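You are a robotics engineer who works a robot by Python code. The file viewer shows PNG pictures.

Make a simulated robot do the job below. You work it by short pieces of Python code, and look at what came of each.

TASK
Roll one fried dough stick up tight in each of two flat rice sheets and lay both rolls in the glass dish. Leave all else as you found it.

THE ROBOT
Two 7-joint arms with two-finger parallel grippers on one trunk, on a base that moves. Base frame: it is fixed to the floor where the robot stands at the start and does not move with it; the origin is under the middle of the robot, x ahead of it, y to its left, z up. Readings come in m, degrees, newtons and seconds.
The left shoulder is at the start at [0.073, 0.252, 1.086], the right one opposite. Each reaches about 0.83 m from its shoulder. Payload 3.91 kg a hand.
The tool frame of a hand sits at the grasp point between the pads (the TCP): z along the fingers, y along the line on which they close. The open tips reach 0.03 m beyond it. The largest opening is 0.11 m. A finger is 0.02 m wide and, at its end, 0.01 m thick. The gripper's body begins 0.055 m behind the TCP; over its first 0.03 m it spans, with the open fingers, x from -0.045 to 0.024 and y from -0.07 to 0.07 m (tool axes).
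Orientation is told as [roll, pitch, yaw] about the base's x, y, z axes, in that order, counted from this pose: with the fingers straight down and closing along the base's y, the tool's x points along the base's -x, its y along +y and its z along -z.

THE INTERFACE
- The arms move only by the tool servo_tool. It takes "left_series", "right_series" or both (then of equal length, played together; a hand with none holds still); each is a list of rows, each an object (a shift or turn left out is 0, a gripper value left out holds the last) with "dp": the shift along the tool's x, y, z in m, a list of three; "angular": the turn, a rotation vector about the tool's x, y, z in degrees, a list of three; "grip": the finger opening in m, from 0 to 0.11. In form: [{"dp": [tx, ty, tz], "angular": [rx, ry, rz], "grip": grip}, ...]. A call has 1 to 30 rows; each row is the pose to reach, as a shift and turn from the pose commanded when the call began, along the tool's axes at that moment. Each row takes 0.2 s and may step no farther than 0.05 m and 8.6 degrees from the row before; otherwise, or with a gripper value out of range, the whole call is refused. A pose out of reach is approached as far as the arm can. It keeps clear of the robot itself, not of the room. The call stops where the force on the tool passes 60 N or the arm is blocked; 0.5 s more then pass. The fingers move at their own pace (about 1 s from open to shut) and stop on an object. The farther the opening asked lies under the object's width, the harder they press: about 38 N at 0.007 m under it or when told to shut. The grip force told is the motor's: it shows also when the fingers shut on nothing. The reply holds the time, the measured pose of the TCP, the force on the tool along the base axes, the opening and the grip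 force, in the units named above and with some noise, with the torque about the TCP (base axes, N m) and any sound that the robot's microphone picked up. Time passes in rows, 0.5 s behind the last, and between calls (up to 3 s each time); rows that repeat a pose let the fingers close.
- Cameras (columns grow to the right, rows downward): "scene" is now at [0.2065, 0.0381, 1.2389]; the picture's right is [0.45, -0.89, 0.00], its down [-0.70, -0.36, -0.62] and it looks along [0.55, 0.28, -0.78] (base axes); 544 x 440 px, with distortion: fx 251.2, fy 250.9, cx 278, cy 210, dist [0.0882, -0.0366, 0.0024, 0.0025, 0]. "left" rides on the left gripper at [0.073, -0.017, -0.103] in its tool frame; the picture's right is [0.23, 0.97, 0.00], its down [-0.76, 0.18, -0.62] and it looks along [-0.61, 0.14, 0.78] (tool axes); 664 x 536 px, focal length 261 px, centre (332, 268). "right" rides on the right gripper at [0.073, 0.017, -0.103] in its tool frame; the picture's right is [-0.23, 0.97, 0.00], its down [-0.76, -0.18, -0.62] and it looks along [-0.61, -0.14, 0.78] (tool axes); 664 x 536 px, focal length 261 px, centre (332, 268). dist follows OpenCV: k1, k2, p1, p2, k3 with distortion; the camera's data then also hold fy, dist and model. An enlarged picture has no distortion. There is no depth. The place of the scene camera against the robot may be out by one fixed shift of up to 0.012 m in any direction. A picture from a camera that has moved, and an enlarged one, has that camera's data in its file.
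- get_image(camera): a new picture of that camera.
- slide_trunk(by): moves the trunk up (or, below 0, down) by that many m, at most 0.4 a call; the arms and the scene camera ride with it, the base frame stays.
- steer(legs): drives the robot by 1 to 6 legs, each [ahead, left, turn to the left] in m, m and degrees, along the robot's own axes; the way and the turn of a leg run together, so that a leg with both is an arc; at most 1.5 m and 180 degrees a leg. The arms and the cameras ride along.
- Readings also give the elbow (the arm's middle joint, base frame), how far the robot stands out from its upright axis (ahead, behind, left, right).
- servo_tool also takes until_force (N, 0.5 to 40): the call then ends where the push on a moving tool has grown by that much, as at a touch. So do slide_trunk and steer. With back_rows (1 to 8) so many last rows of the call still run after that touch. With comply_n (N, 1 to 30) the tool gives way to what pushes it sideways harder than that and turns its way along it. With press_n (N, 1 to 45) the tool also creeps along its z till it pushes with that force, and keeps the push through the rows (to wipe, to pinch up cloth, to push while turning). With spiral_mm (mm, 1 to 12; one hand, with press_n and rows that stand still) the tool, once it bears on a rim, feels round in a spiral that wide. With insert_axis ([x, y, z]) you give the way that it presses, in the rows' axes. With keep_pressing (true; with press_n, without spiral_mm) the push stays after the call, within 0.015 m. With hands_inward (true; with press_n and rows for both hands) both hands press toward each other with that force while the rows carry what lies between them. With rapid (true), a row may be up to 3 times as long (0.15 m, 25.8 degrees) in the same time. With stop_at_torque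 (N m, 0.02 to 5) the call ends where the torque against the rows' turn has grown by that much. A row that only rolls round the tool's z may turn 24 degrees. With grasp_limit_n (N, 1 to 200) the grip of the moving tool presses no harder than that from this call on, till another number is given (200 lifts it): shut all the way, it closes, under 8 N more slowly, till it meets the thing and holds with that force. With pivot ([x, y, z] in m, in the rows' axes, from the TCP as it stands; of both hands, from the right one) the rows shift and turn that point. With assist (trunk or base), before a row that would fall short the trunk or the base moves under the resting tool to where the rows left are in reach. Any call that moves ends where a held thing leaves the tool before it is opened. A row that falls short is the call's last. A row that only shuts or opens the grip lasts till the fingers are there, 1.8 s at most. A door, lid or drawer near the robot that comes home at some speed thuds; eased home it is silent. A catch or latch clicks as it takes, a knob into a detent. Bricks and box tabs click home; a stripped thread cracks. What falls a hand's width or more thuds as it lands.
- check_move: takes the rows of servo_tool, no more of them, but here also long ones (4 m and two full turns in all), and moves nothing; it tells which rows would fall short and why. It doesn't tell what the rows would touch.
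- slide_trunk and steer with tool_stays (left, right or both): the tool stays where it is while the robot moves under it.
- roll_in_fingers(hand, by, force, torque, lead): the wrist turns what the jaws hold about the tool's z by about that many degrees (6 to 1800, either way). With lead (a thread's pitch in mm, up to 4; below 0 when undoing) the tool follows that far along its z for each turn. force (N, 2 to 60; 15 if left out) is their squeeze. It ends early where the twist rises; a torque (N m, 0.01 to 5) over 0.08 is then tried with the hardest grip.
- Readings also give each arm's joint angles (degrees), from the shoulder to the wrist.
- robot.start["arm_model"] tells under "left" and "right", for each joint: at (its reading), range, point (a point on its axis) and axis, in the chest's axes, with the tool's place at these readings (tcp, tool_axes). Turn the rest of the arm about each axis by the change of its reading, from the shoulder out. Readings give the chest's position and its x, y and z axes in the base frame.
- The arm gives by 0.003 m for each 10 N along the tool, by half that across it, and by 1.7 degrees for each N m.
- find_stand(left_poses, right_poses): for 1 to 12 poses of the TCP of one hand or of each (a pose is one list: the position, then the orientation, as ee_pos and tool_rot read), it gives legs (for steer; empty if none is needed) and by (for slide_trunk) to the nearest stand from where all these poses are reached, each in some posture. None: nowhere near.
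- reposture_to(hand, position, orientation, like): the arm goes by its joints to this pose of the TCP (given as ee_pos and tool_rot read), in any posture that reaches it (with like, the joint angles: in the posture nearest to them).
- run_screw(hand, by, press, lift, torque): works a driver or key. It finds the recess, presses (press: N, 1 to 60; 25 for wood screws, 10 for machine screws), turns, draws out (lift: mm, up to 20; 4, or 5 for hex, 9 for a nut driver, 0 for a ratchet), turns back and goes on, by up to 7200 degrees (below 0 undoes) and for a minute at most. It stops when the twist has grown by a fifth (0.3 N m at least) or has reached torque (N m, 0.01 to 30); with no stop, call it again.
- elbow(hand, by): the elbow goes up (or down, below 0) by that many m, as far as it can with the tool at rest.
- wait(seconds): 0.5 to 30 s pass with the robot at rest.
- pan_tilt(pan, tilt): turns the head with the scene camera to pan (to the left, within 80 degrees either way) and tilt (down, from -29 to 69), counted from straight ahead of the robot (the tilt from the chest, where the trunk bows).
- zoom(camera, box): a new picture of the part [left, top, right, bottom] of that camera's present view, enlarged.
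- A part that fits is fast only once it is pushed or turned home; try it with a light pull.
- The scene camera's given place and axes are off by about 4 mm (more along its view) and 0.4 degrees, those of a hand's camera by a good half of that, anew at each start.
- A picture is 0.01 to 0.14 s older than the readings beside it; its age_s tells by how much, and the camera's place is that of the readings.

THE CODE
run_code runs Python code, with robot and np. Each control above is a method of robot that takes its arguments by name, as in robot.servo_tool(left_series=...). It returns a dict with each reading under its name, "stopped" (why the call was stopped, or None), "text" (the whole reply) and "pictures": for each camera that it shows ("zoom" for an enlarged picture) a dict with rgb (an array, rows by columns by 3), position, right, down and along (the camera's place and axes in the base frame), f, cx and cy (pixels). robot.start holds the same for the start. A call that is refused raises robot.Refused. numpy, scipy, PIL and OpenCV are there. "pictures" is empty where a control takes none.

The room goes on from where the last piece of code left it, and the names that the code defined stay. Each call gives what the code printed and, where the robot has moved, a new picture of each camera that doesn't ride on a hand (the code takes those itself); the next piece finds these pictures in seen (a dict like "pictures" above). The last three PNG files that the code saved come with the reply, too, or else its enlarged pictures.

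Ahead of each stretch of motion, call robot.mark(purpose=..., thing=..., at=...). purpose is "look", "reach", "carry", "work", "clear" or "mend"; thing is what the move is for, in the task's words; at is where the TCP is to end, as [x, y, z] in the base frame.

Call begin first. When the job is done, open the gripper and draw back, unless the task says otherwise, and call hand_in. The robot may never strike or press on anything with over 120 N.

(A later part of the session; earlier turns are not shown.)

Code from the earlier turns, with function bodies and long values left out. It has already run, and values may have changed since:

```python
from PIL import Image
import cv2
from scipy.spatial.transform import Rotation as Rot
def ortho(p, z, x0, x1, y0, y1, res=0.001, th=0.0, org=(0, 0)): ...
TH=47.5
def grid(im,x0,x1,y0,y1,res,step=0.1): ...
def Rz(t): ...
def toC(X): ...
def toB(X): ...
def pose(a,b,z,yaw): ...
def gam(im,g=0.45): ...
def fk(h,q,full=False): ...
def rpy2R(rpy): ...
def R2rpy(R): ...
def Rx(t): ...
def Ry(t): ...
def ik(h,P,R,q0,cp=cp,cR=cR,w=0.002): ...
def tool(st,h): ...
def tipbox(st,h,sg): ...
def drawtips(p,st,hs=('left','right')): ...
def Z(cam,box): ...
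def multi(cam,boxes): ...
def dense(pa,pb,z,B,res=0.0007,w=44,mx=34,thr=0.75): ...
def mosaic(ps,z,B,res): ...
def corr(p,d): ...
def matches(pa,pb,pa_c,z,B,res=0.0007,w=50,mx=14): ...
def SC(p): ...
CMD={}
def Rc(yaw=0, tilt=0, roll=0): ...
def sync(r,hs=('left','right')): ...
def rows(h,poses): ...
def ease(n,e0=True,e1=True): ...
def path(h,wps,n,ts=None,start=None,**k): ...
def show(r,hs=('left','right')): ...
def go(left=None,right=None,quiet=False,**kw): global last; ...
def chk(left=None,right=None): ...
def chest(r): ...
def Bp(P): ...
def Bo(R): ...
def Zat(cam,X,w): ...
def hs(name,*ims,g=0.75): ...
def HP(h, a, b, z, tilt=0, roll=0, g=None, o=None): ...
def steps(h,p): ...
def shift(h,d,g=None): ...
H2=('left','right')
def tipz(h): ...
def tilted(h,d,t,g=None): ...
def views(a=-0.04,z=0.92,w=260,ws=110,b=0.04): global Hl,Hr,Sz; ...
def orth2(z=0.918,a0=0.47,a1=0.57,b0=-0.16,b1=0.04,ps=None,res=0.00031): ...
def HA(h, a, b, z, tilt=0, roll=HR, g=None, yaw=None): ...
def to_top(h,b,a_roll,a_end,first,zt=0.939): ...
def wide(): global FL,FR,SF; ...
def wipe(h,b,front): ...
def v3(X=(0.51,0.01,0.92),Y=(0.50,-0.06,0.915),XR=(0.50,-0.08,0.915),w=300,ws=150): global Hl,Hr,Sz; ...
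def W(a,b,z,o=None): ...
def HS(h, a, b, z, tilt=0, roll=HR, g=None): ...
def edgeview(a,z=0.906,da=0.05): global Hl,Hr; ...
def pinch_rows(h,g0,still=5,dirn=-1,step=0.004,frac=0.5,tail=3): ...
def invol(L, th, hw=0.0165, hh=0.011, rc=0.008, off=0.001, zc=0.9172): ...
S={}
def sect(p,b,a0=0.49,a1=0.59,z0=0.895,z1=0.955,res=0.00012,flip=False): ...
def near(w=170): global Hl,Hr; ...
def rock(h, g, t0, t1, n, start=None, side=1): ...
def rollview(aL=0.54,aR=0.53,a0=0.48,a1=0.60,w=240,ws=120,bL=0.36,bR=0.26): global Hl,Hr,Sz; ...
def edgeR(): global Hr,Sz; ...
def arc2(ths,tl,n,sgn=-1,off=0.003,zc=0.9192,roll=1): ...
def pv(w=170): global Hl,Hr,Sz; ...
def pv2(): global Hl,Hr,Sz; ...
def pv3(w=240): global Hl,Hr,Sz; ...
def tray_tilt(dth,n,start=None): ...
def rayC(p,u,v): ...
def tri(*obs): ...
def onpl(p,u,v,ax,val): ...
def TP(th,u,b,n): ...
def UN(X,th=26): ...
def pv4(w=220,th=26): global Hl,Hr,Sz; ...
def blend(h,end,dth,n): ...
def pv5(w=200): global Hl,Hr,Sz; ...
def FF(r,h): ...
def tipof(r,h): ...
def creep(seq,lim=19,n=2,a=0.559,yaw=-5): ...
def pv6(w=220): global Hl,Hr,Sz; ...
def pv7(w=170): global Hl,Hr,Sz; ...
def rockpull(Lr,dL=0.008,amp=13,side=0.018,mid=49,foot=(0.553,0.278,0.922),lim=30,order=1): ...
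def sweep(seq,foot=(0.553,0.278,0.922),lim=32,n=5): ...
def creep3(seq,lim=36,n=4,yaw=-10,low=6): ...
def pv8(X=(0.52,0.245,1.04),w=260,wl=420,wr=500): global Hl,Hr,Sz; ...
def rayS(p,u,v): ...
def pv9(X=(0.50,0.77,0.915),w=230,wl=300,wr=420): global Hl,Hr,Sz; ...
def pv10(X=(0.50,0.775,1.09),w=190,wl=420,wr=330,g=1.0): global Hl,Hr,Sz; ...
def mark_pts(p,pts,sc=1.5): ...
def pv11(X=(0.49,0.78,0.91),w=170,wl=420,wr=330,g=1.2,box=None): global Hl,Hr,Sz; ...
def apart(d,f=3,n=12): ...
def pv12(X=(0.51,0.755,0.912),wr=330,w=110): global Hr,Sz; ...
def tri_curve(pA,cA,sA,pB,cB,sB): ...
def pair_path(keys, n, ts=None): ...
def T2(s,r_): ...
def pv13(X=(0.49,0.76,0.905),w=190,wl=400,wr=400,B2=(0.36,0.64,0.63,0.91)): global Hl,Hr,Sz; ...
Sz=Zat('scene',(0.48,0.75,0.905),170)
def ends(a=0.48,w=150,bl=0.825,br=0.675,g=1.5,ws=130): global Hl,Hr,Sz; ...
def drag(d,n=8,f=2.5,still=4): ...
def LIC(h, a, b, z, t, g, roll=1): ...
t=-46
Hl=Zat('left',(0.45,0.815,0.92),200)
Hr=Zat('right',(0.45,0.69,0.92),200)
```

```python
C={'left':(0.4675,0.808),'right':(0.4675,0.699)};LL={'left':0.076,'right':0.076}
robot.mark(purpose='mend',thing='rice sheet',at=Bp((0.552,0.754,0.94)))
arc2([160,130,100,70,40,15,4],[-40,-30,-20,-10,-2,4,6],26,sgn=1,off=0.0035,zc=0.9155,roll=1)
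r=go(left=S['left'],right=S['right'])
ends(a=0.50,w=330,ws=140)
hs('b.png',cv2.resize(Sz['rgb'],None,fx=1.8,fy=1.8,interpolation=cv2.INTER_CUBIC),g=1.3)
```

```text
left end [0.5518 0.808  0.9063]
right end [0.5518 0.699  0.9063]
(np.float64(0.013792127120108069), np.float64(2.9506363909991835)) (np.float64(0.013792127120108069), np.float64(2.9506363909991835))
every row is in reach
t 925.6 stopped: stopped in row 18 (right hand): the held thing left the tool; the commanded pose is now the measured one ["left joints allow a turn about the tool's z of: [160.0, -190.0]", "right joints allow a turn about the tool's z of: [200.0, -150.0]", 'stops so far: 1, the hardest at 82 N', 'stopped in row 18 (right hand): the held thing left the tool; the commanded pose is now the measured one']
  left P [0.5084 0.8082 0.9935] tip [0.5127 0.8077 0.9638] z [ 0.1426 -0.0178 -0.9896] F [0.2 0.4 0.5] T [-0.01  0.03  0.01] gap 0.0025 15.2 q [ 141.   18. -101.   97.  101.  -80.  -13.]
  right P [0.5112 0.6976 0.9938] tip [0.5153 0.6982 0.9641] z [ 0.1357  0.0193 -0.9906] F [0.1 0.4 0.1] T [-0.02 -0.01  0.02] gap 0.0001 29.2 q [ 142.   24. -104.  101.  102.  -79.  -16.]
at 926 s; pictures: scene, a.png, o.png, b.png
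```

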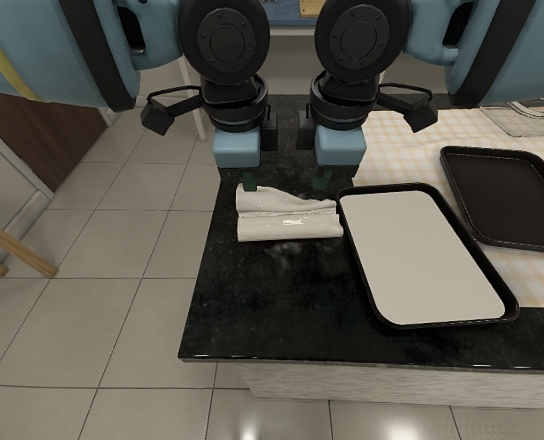

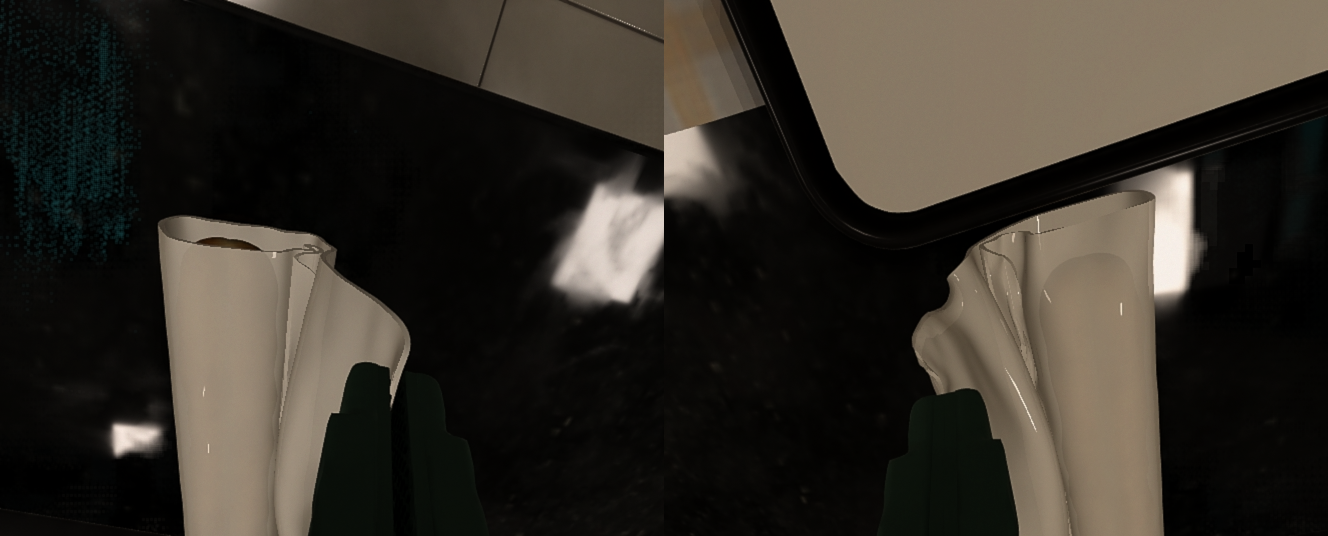

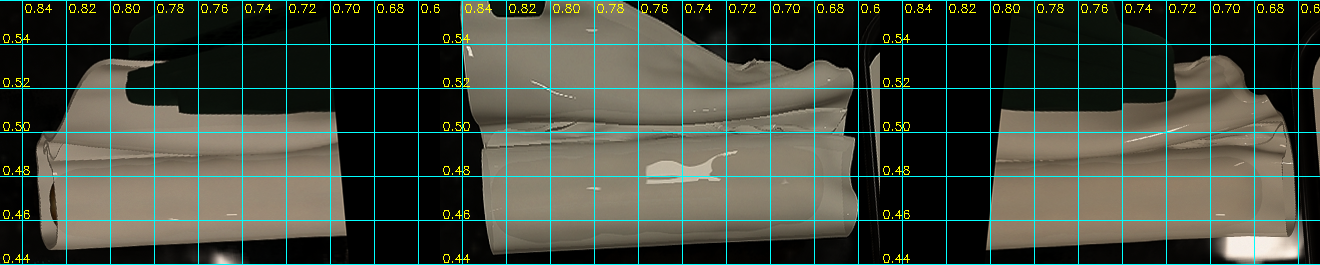

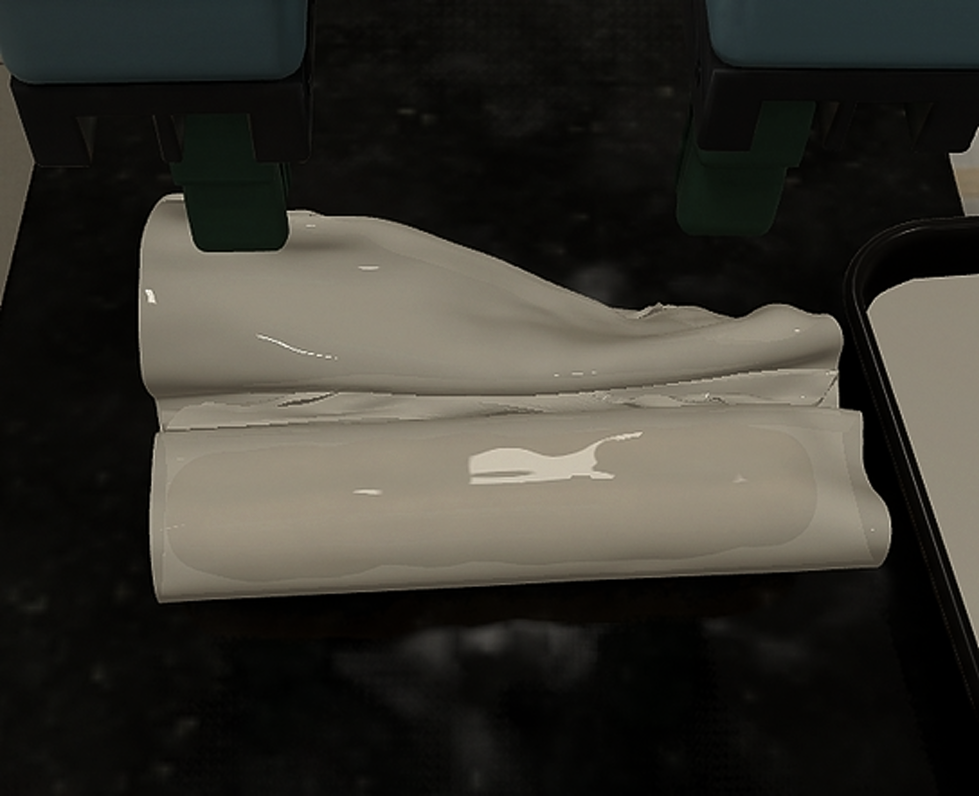

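```python
L=path('left',[HA('left',0.538,0.809,0.945,tilt=0,roll=1),HA('left',0.553,0.811,0.912,tilt=5,roll=1)],10)
Rr=path('right',[HA('right',0.535,0.695,0.945,tilt=4,roll=2,g=0.03)],10)
chk(left=L,right=Rr);r=go(left=L,right=Rr)
ends(a=0.505,w=300,ws=140)
hs('b.png',cv2.resize(Sz['rgb'],None,fx=1.8,fy=1.8,interpolation=cv2.INTER_CUBIC),g=1.3)
```

```text
every row is in reach
t 928.4 stopped: None ["left joints allow a turn about the tool's z of: [140.0, -220.0]", "right joints allow a turn about the tool's z of: [150.0, -140.0]", 'stops so far: 1, the hardest at 82 N']
  left P [0.5581 0.8113 0.9413] tip [0.5555 0.8107 0.9114] z [-0.0889 -0.021  -0.9958] F [-1.1  0.3  0.1] T [ 0.    0.03 -0.01] gap 0.0025 15.6 q [ 132.   12. -102.   74.  109.  -85.  -30.]
  right P [0.5383 0.6957 0.974 ] tip [0.5363 0.6968 0.9441] z [-0.0679  0.0385 -0.9969] F [ 0.7 -0.7 -0.4] T [ 0.04  0.01 -0.04] gap 0.03 0.1 q [ 136.   21. -102.   86.  110.  -85.  -28.]
at 928 s; pictures: scene, a.png, o.png, b.png
```

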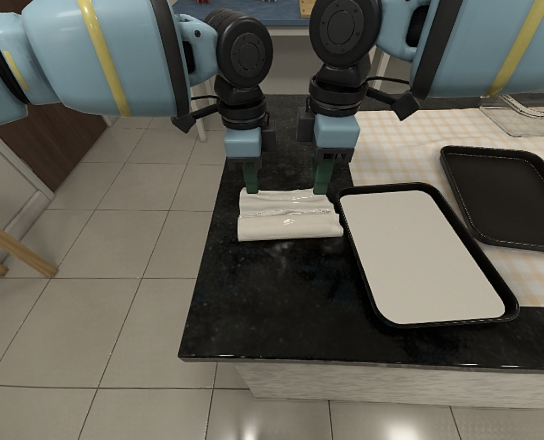

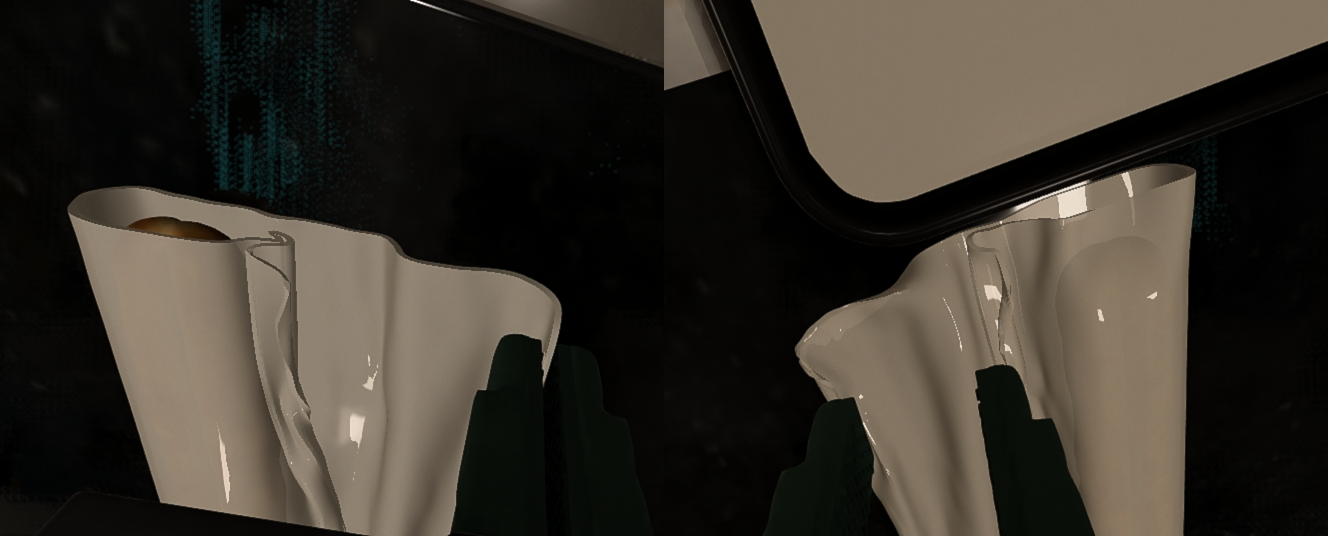

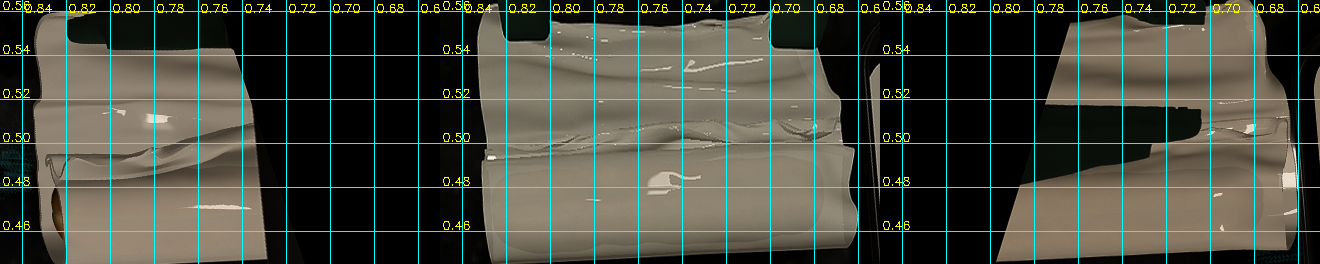

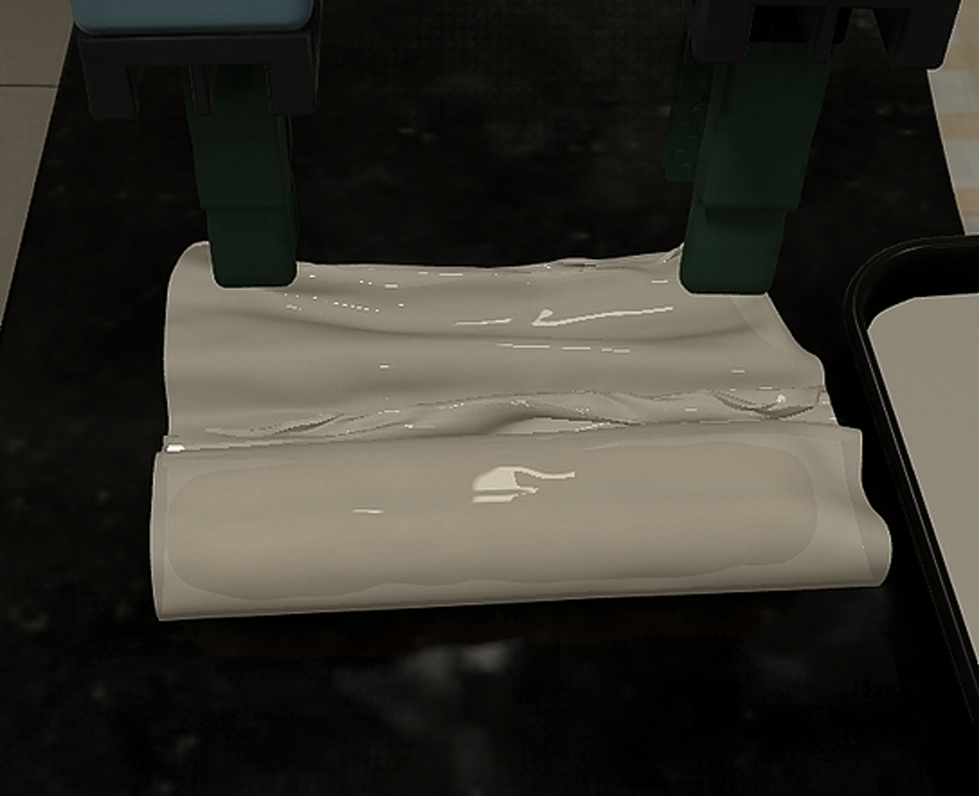

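```python
robot.mark(purpose='mend',thing='fried dough stick',at=Bp((0.522,0.75,0.934)))
l0=HA('left',0.555,0.811,0.907,tilt=5,roll=1);l1=(l0[0],l0[1],0.014)
L=path('left',[l0],2)+[l1,l1]+path('left',[HA('left',0.553,0.81,0.928,tilt=6,roll=1,g=0.014),HA('left',0.528,0.806,0.932,tilt=7,roll=1,g=0.008),HA('left',0.514,0.803,0.912,tilt=7,roll=1,g=0.004)],14,start=l1)
Rr=path('right',[HA('right',0.530,0.698,0.93,tilt=7,roll=1,g=0.01),HA('right',0.527,0.698,0.912,tilt=7,roll=1,g=0.004)],len(L))
print(steps('left',L),steps('right',Rr));chk(left=L,right=Rr);r=go(left=L,right=Rr,quiet=True)
L=path('left',[HA('left',0.513,0.803,0.9035,tilt=7,roll=1)],4);Rr=path('right',[HA('right',0.526,0.698,0.9035,tilt=7,roll=1)],4)
r=go(left=L,right=Rr,until_force=4)
ends(a=0.50,w=300,ws=140)
hs('b.png',cv2.resize(Sz['rgb'],None,fx=1.8,fy=1.8,interpolation=cv2.INTER_CUBIC),g=1.3)
```

```text
(np.float64(0.008655661361929154), np.float64(0.3588520069866689)) (np.float64(0.002628527883121745), np.float64(0.6523415397050373))
every row is in reach
t 933.9 stopped: None ["left joints allow a turn about the tool's z of: [150.0, -220.0]", "right joints allow a turn about the tool's z of: [140.0, -140.0]", 'stops so far: 1, the hardest at 82 N']
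  left P [0.5185 0.8044 0.9324] tip [0.5149 0.8038 0.9026] z [-0.1183 -0.0212 -0.9927] F [-0.1  0.1  2.4] T [ 0.01 -0.    0.  ] gap 0.0037 0.1 q [ 132.   14. -102.   84.  109.  -84.  -23.]
  right P [0.5296 0.7    0.9328] tip [0.526  0.7006 0.903 ] z [-0.12    0.018  -0.9926] F [0.1 0.5 0.1] T [-0.02 -0.01 -0.05] gap 0.004 0.0 q [ 133.   20. -104.   86.  110.  -84.  -28.]
at 934 s; pictures: scene, a.png, o.png, b.png
```

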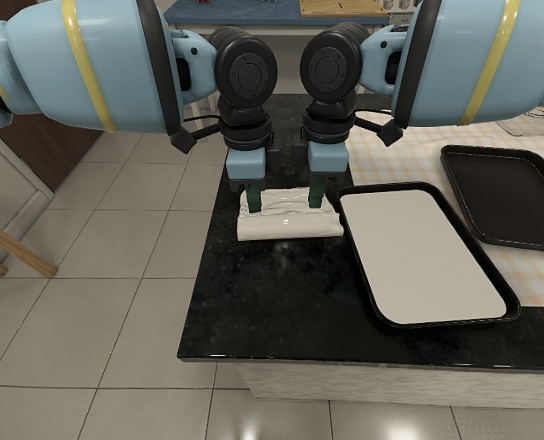

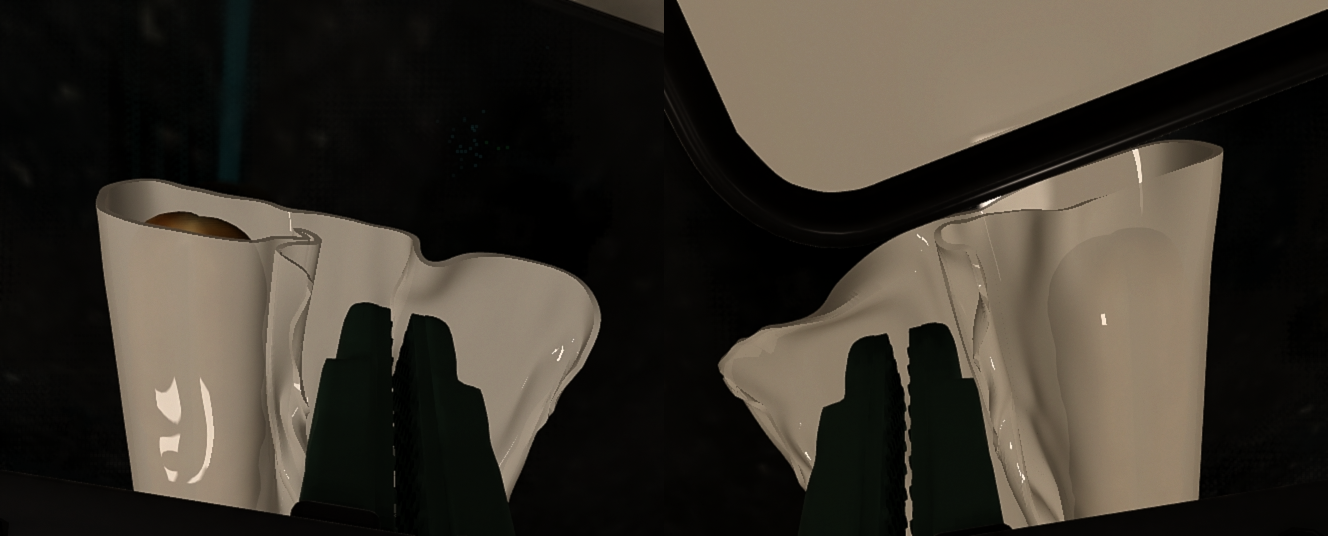

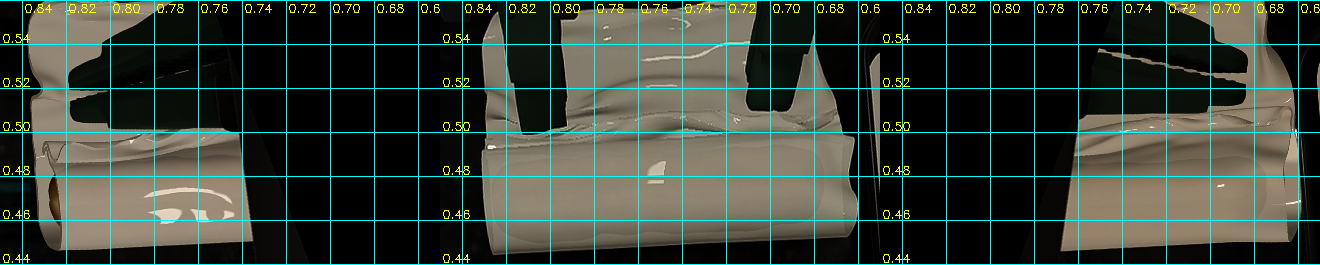

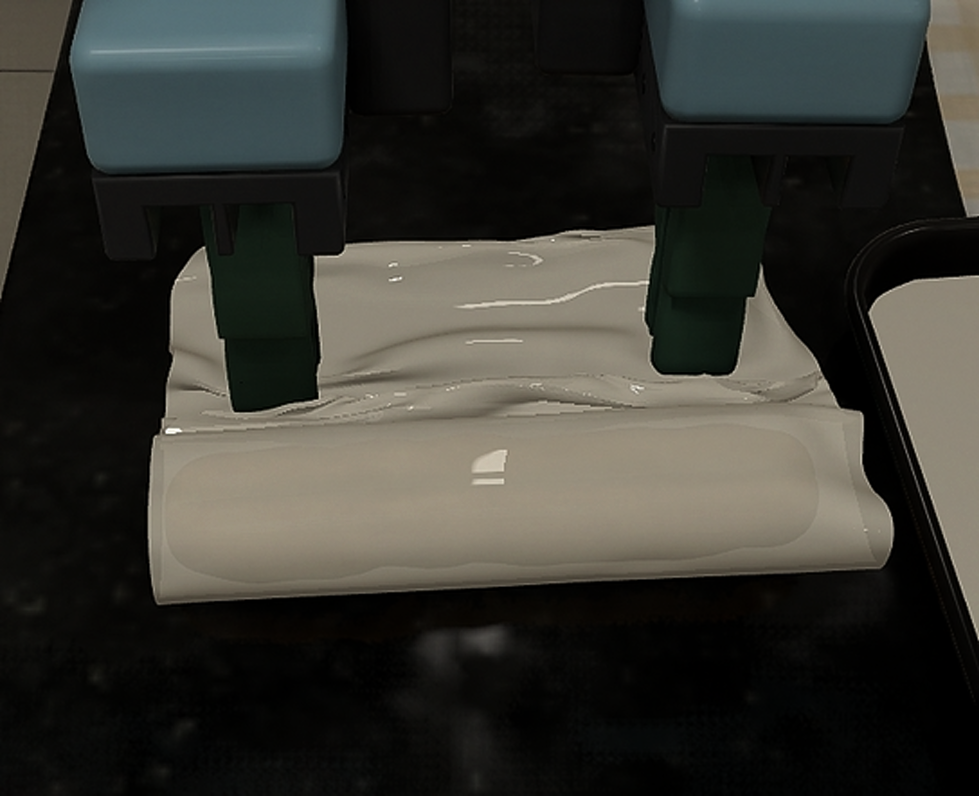

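```python
def spread(g0,g1,n,still=3,f=4):
    for h in H2:
        P,R,_=CMD[h];y=R[:,1]*np.sign(R[0,1]);S[h]=[(P,R,None)]*still
        for i in range(1,n+1):
            g=g0[h]+(g1[h]-g0[h])*i/n;S[h].append((P-y*(g-g0[h])/2,R,g))
        S[h]+=[S[h][-1]]
    return go(left=S['left'],right=S['right'],press_n=f)
r=spread({'left':0.004,'right':0.004},{'left':0.026,'right':0.031},6,still=5)
ends(a=0.485,w=260,ws=140)
hs('b.png',cv2.resize(Sz['rgb'],None,fx=1.8,fy=1.8,interpolation=cv2.INTER_CUBIC),g=1.3)
```

```text
t 936.5 stopped: None ["left joints allow a turn about the tool's z of: [150.0, -170.0]", "right joints allow a turn about the tool's z of: [140.0, -150.0]", 'stops so far: 1, the hardest at 82 N']
  left P [0.5076 0.8037 0.9336] tip [0.504  0.803  0.9038] z [-0.1201 -0.021  -0.9925] F [1.9 0.6 4.8] T [ 0.02 -0.05  0.01] gap 0.0262 0.1 q [ 132.   15. -102.   87.  109.  -84.  -21.]
  right P [0.5179 0.699  0.9345] tip [0.5145 0.6995 0.9047] z [-0.1132  0.0158 -0.9934] F [ 1.  -0.7  5.5] T [-0.01 -0.12 -0.01] gap 0.0309 0.1 q [ 134.   21. -104.   90.  109.  -83.  -25.]
at 937 s; pictures: scene, a.png, o.png, b.png
```

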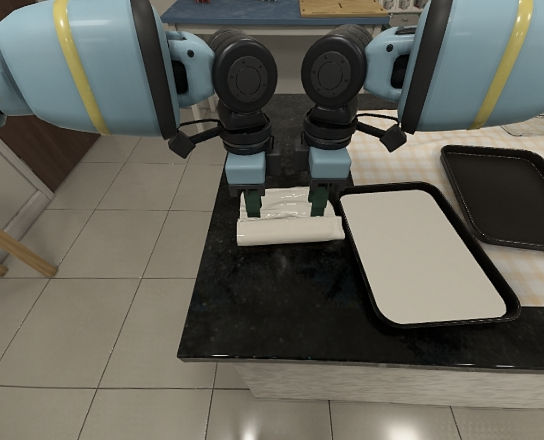

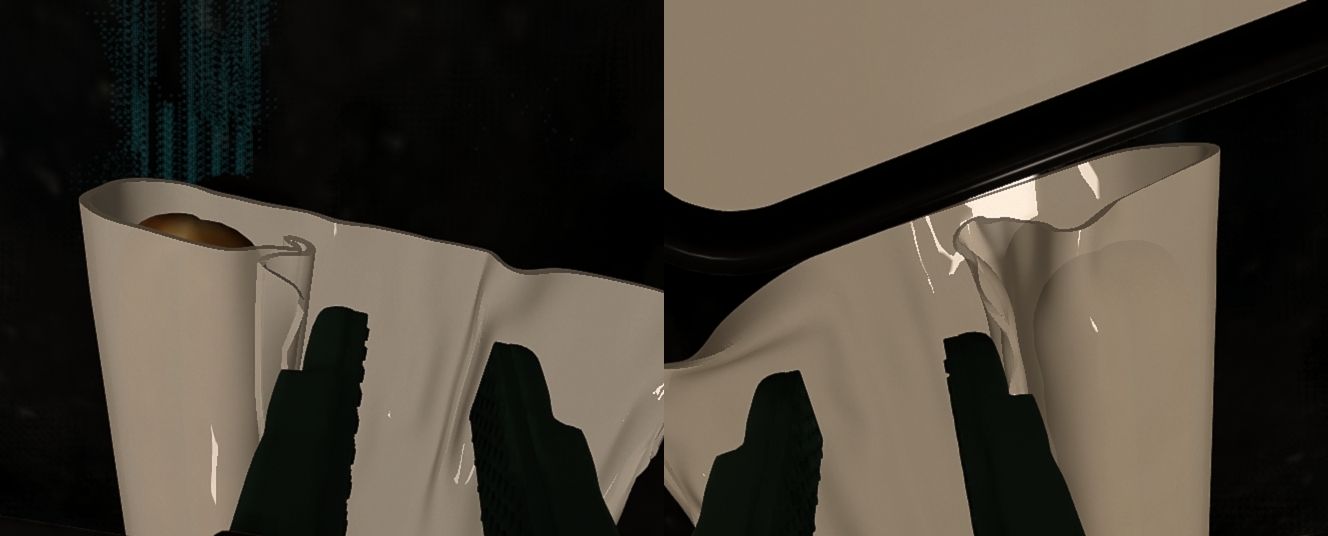

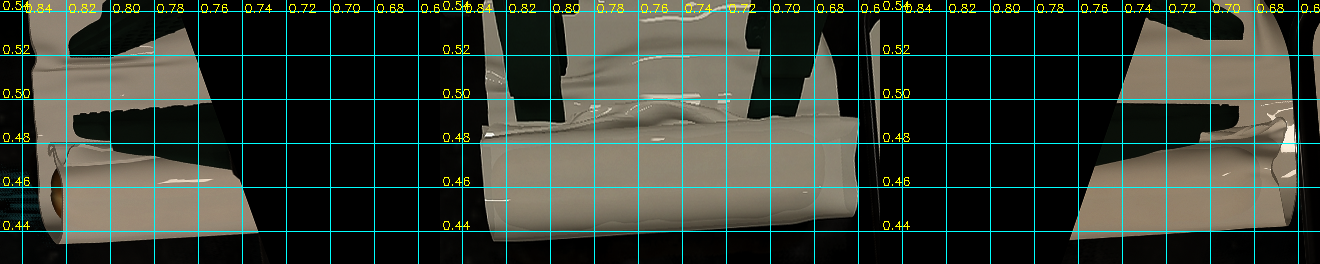

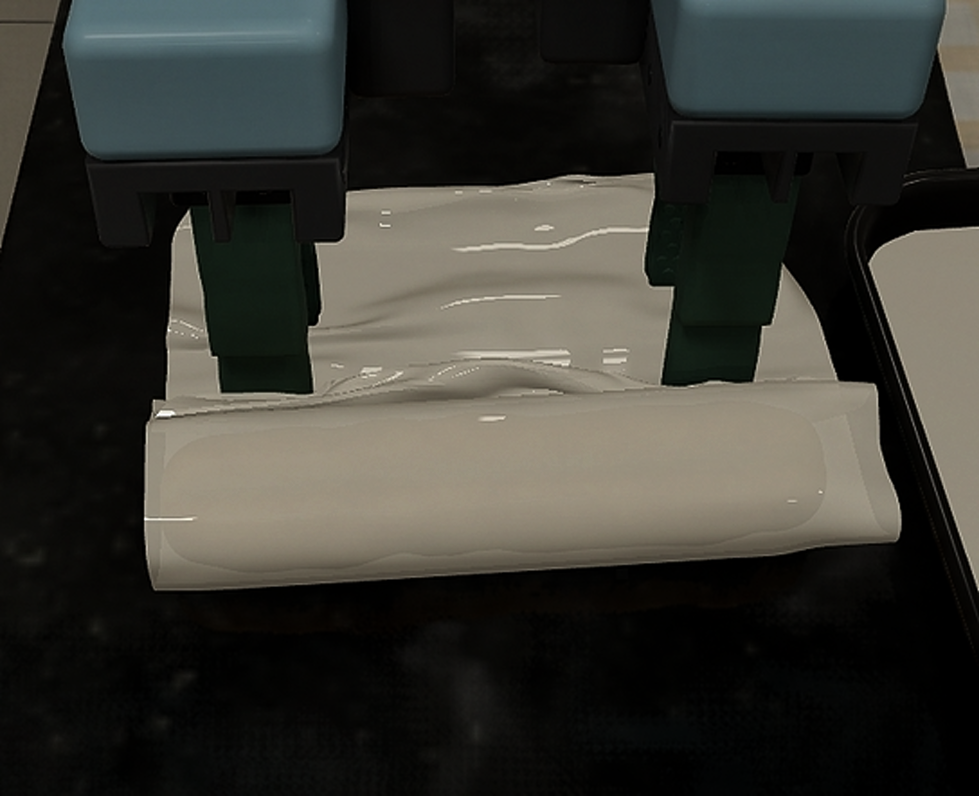

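```python
def rock2(h,g0,g1,t0,t1,n):
    P,R,_=CMD[h];y=R[:,1]*np.sign(R[0,1]);piv=P+0.03*R[:,2]+y*(g0/2+0.009);out=[]
    for i in range(1,n+1):
        s=i/n;g=g0+(g1-g0)*s;Q=Rot.from_rotvec([0,np.radians((t1-t0)*s),0]).as_matrix()
        out.append((piv+Q@(P-y*(g-g0)/2-piv),Q@R,g))
    return out
L=rock2('left',0.026,0.052,7,20.5,8);Rr=rock2('right',0.031,0.057,7,19,8)
for p in (L[-1],Rr[-1]):
    P,R,g=p;y=R[:,1]*np.sign(R[0,1]);print(P+0.03*R[:,2]-y*(g/2+0.01),P+0.03*R[:,2]+y*(g/2+0.01))
chk(left=L,right=Rr)
r=go(left=L+[L[-1]],right=Rr+[Rr[-1]],press_n=4)
ends(a=0.475,w=260,ws=140)
hs('b.png',cv2.resize(Sz['rgb'],None,fx=1.8,fy=1.8,interpolation=cv2.INTER_CUBIC),g=1.3)
```

```text
[0.4593 0.8031 0.9259] [0.5268 0.803  0.9008]
[0.4668 0.6995 0.926 ] [0.5398 0.6995 0.9016]
every row is in reach
t 938.8 stopped: None ["left joints allow a turn about the tool's z of: [150.0, -220.0]", "right joints allow a turn about the tool's z of: [140.0, -140.0]", 'stops so far: 1, the hardest at 82 N']
  left P [0.5027 0.8039 0.943 ] tip [0.4925 0.8033 0.9148] z [-0.3403 -0.0188 -0.9401] F [ 0.8 -0.2  6. ] T [ 0.01 -0.18 -0.03] gap 0.0525 0.0 q [129.  12. -99.  76. 118. -93. -27.]
  right P [0.5114 0.6981 0.9417] tip [0.5019 0.6987 0.9133] z [-0.3189  0.0199 -0.9476] F [-0.6 -0.8  5.2] T [-0.01 -0.14  0.  ] gap 0.0571 0.0 q [ 131.   19. -102.   80.  118.  -92.  -31.]
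at 939 s; pictures: scene, a.png, o.png, b.png
```

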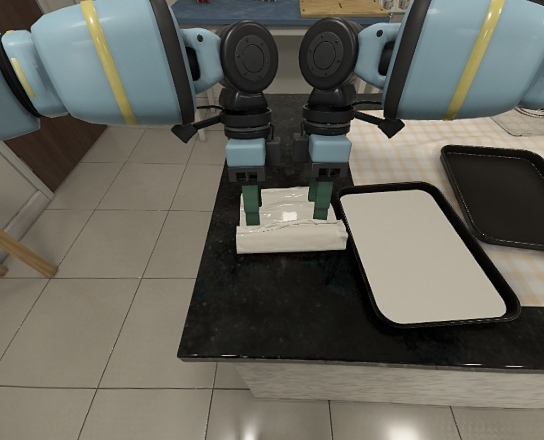

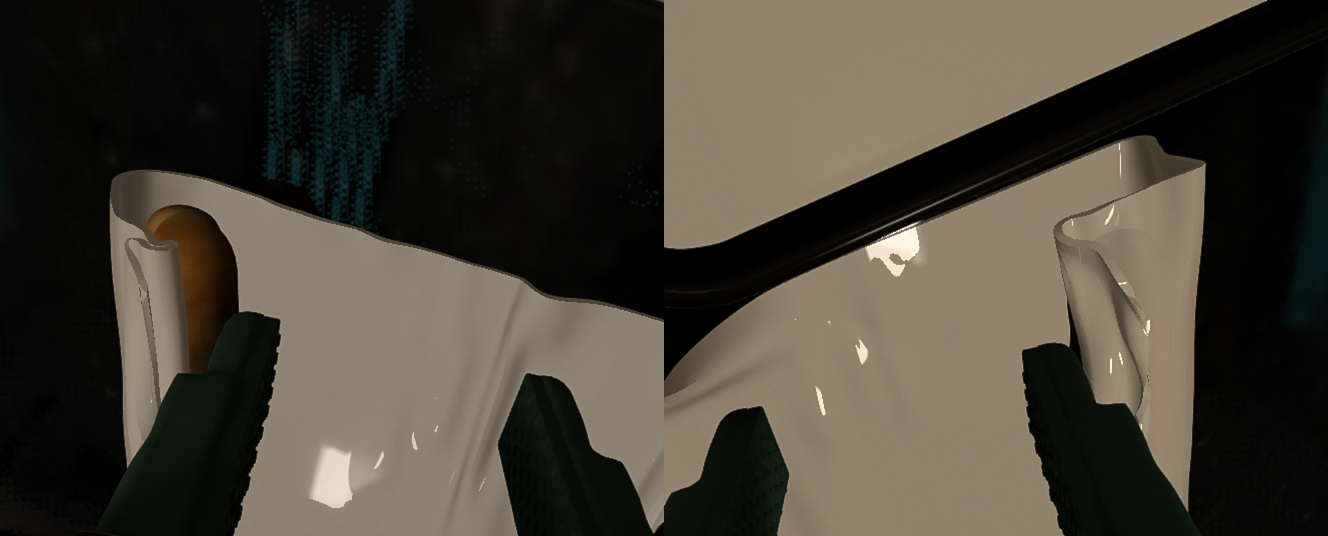

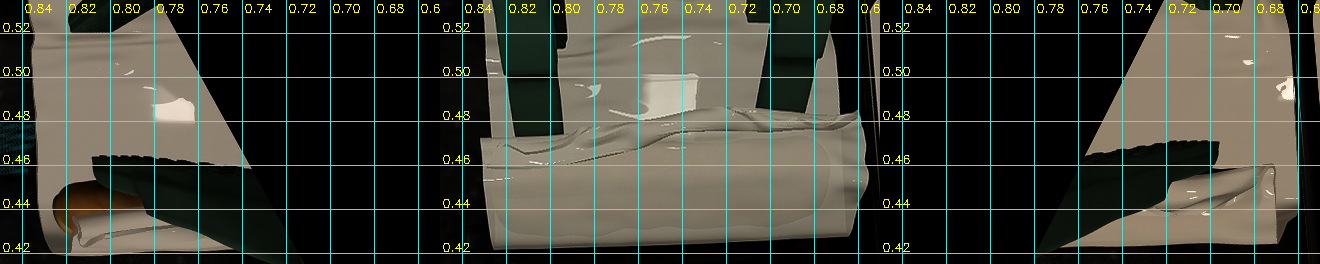

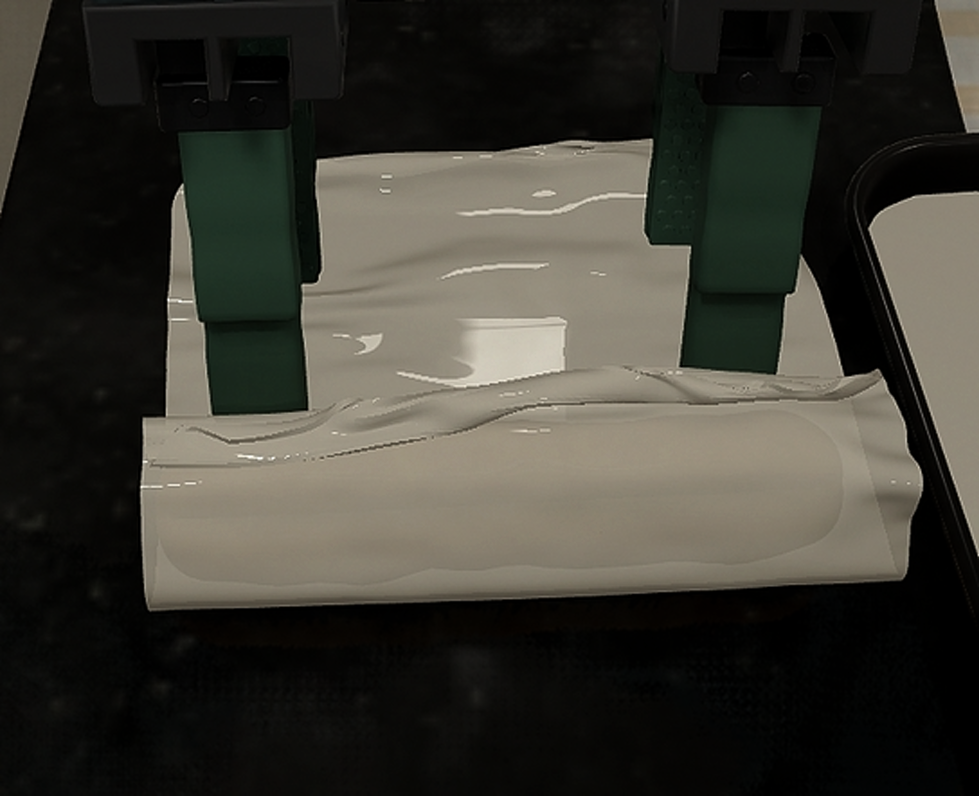

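```python
robot.mark(purpose='reach',thing='rice sheet',at=Bp((0.557,0.752,0.958)))
for h,b,a in (('left',0.806,0.553),('right',0.698,0.559)):
    P,R,g=CMD[h];y=R[:,1]*np.sign(R[0,1]);g={'left':0.052,'right':0.057}[h]
    S[h]=path(h,[(P+np.array([0.006,0,0.010]),R,g-0.004),HA(h,a-0.025,b,0.935,tilt=10,roll=1,g=0.034),HA(h,a,b,0.928,tilt=3.3,roll=1,g=0.026)],14,start=(P,R,g))
print(steps('left',S['left']),steps('right',S['right']));chk(left=S['left'],right=S['right'])
r=go(left=S['left'],right=S['right'])
ends(a=0.49,w=400,ws=150)
B2=(0.41,0.59,0.66,0.85);res=0.19/440
Image.fromarray(np.hstack([grid(gam(ortho(p,0.904,*B2,res,TH),1.3),*B2,res,0.02) for p in (Hl,Sz,Hr)])).save('o.png')
hs('b.png',cv2.resize(Sz['rgb'],None,fx=1.8,fy=1.8,interpolation=cv2.INTER_CUBIC),g=1.3)
```

```text
(np.float64(0.005989478975688312), np.float64(2.512288099935547)) (np.float64(0.0056858214409459176), np.float64(2.343763577646859))
every row is in reach
t 942.6 stopped: None ["left joints allow a turn about the tool's z of: [140.0, -220.0]", "right joints allow a turn about the tool's z of: [220.0, -140.0]", 'stops so far: 1, the hardest at 82 N']
  left P [0.5559 0.8066 0.9544] tip [0.554  0.806  0.9245] z [-0.0645 -0.0192 -0.9977] F [-0.1 -0.4  0.1] T [-0.01 -0.01 -0.04] gap 0.0305 0.0 q [ 132.   12. -100.   76.  107.  -86.  -28.]
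  right P [0.5605 0.6982 0.9553] tip [0.5585 0.6986 0.9254] z [-0.068   0.0124 -0.9976] F [-1.4 -0.4  0. ] T [ 0.03 -0.06  0.01] gap 0.0272 0.1 q [ 134.   18. -103.   79.  108.  -86.  -31.]
at 943 s; pictures: scene, a.png, o.png, b.png
```

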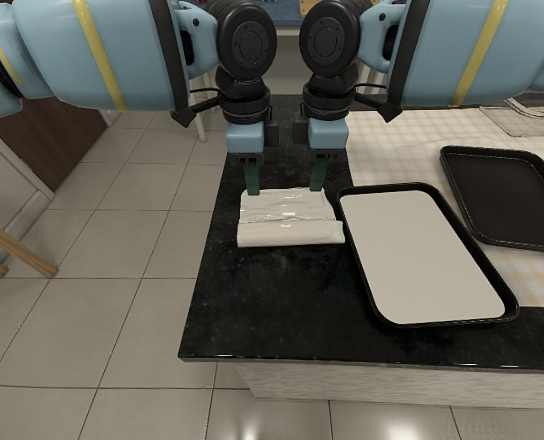

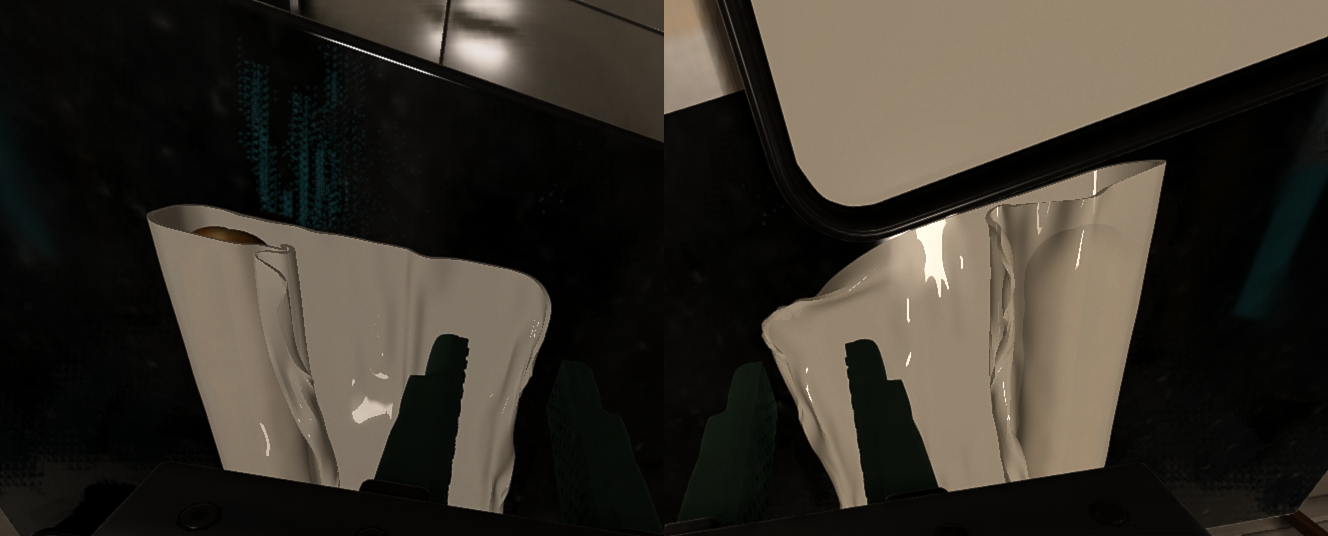

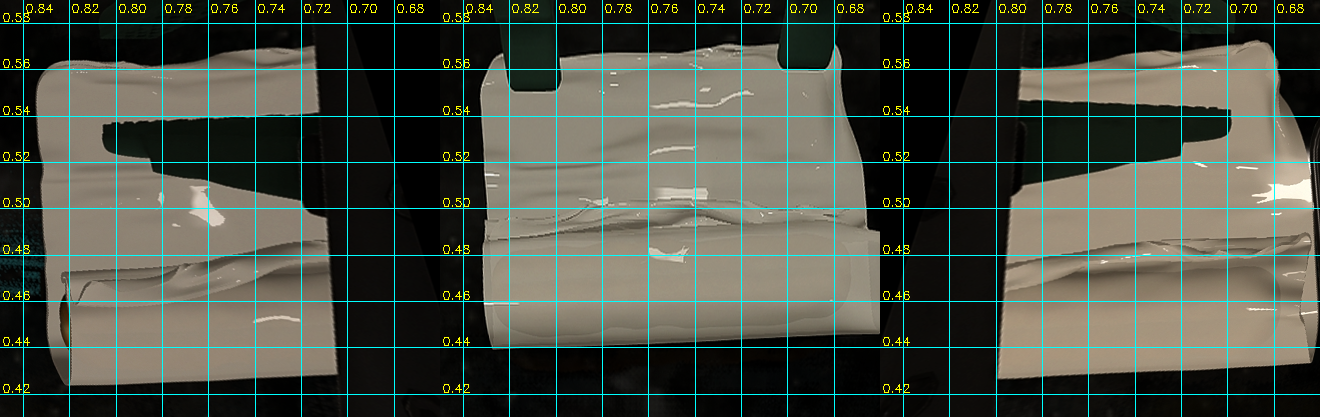

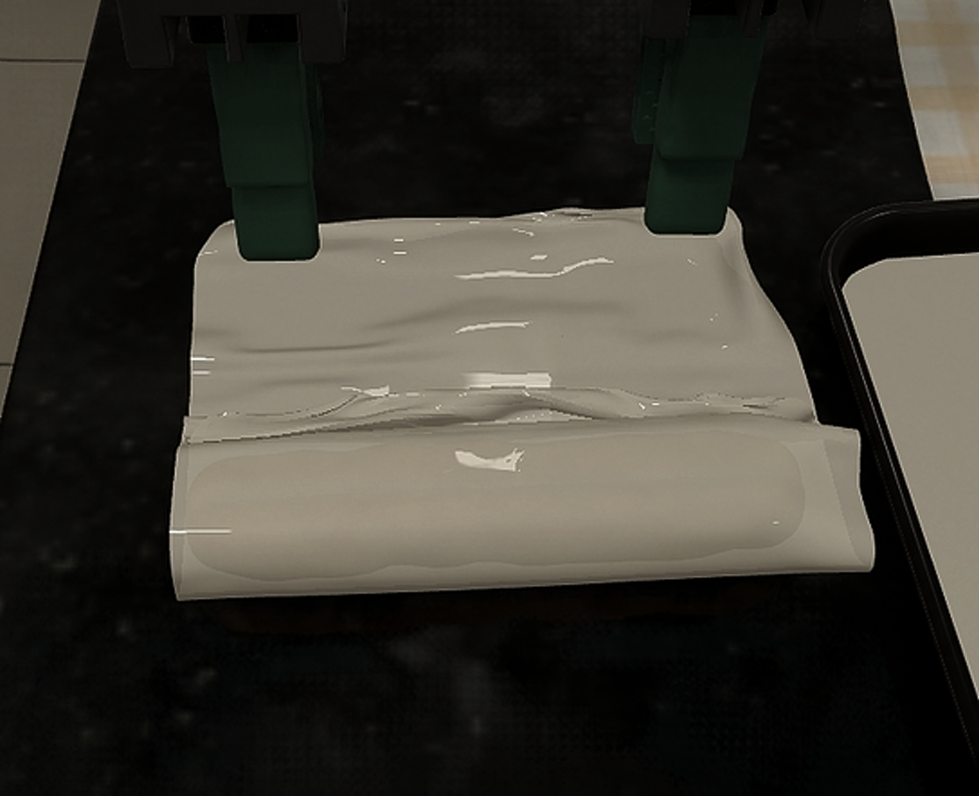

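```python
YAW=3
def KP(h,x,z,t,sg=1,g=0.0,roll=1):
    # pose from the leading outer tip corner; x along the rolling way from the stick's middle C[h]
    y=np.array([np.cos(np.radians(t)),-np.sin(np.radians(t))])
    X=np.array([C[h][0],C[h][1],0.900])+Rz(YAW)@np.array([sg*(x-0.010*y[0]),0,z-sg*0.010*y[1]])
    return HA(h,X[0],X[1],X[2],tilt=t,roll=roll,g=g)
C={'left':(0.455,0.805),'right':(0.4595,0.699)}
robot.mark(purpose='reach',thing='rice sheet',at=Bp((0.41,0.752,0.937)))
for h in H2:
    S[h]=path(h,[KP(h,0.04,0.05,-4,g=0.014),KP(h,-0.015,0.048,-18,g=0.004),KP(h,-0.028,0.028,-25),KP(h,-0.024,0.0125,-25)],22)
print(steps('left',S['left']),steps('right',S['right']));chk(left=S['left'],right=S['right'])
r=go(left=S['left'],right=S['right'])
ends(a=0.455,w=240,ws=140)
```

```text
(np.float64(0.012690990830052104), np.float64(3.3250441389161605)) (np.float64(0.01280129551349468), np.float64(3.3459688450003218))
every row is in reach
t 947.5 stopped: None ["left joints allow a turn about the tool's z of: [200.0, -150.0]", "right joints allow a turn about the tool's z of: [150.0, -170.0]", 'stops so far: 1, the hardest at 82 N']
  left P [0.4102 0.8027 0.9339] tip [0.4227 0.8027 0.9066] z [ 0.4167 -0.0001 -0.909 ] F [-0.2 -0.4  0. ] T [ 0.02 -0.05  0.  ] gap 0.0 5.0 q [ 143.   15. -108.  127.   77.  -76.   26.]
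  right P [0.4139 0.6962 0.9342] tip [0.4263 0.6973 0.9069] z [ 0.4133  0.0355 -0.9099] F [-1.2 -0.9 -0.1] T [ 0.04 -0.   -0.03] gap 0.0 17.9 q [ 142.   27. -109.  133.   74.  -75.   16.]
at 948 s; pictures: scene, a.png, o.png
```

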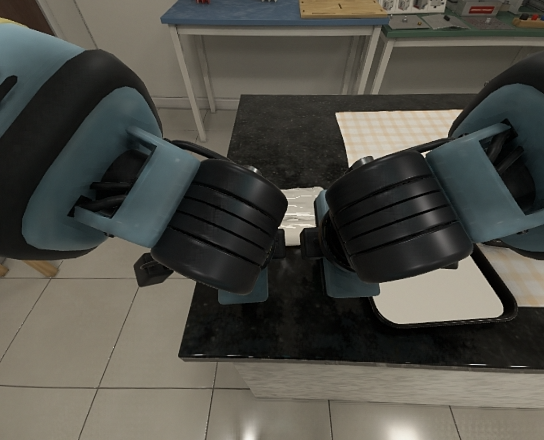

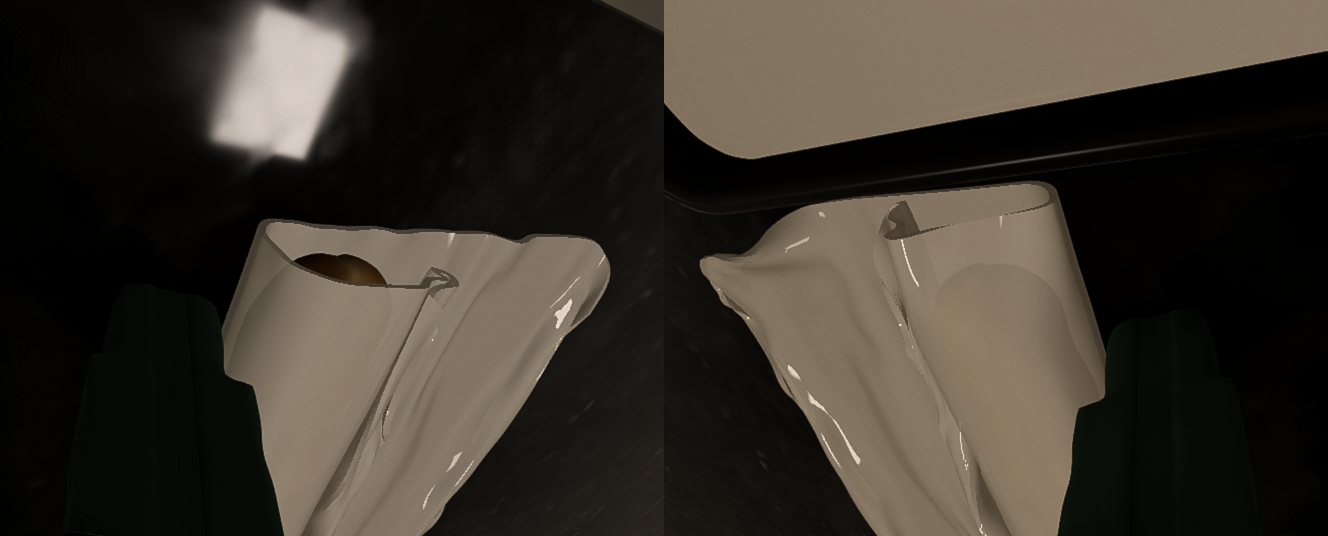

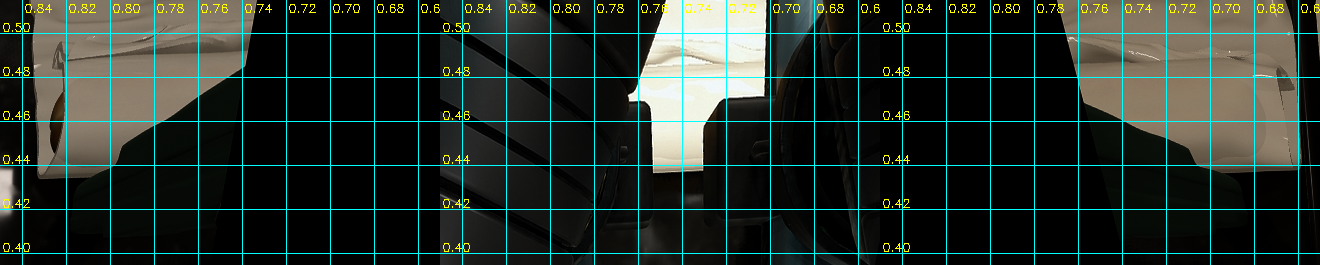

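```python
def cyc(phi,e=0.0055,r=0.013,k=0.94):
    f=np.radians(phi);R_=2*e+r
    return e+r*f-R_*np.cos(f), r+k*R_*np.sin(f)
robot.mark(purpose='work',thing='rice sheet',at=Bp((0.452,0.752,0.96)))
for h in H2:
    wp=[KP(h,-0.0185,0.0125,-25)]+[KP(h,cyc(p)[0]+0.0015,cyc(p)[1],-25+p*0.2) for p in (15,30,45,60)]
    S[h]=path(h,wp,12)
print(steps('left',S['left']),steps('right',S['right']));chk(left=S['left'],right=S['right'])
r=go(left=S['left'],right=S['right'],until_force=10)
ends(a=0.47,w=240,ws=140)
```

```text
(np.float64(0.005741897720793707), np.float64(1.9101395454764183)) (np.float64(0.005741897720793707), np.float64(1.9101395454764203))
every row is in reach
t 950.3 stopped: None ["left joints allow a turn about the tool's z of: [170.0, -170.0]", "right joints allow a turn about the tool's z of: [150.0, -160.0]", 'stops so far: 1, the hardest at 82 N']
  left P [0.4477 0.8038 0.957 ] tip [0.4541 0.8037 0.9277] z [ 0.2135 -0.0053 -0.9769] F [0.1 0.2 0. ] T [ 0.03 -0.02  0.  ] gap 0.0 4.2 q [ 142.   18. -104.  113.   94.  -76.    6.]
  right P [0.4509 0.6987 0.9587] tip [0.4575 0.6995 0.9294] z [ 0.2187  0.0263 -0.9754] F [ 0.3  0.6 -0.8] T [-0.03  0.   -0.01] gap 0.0 17.8 q [ 143.   28. -106.  118.   93.  -74.   -4.]
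at 950 s; pictures: scene, a.png, o.png
```

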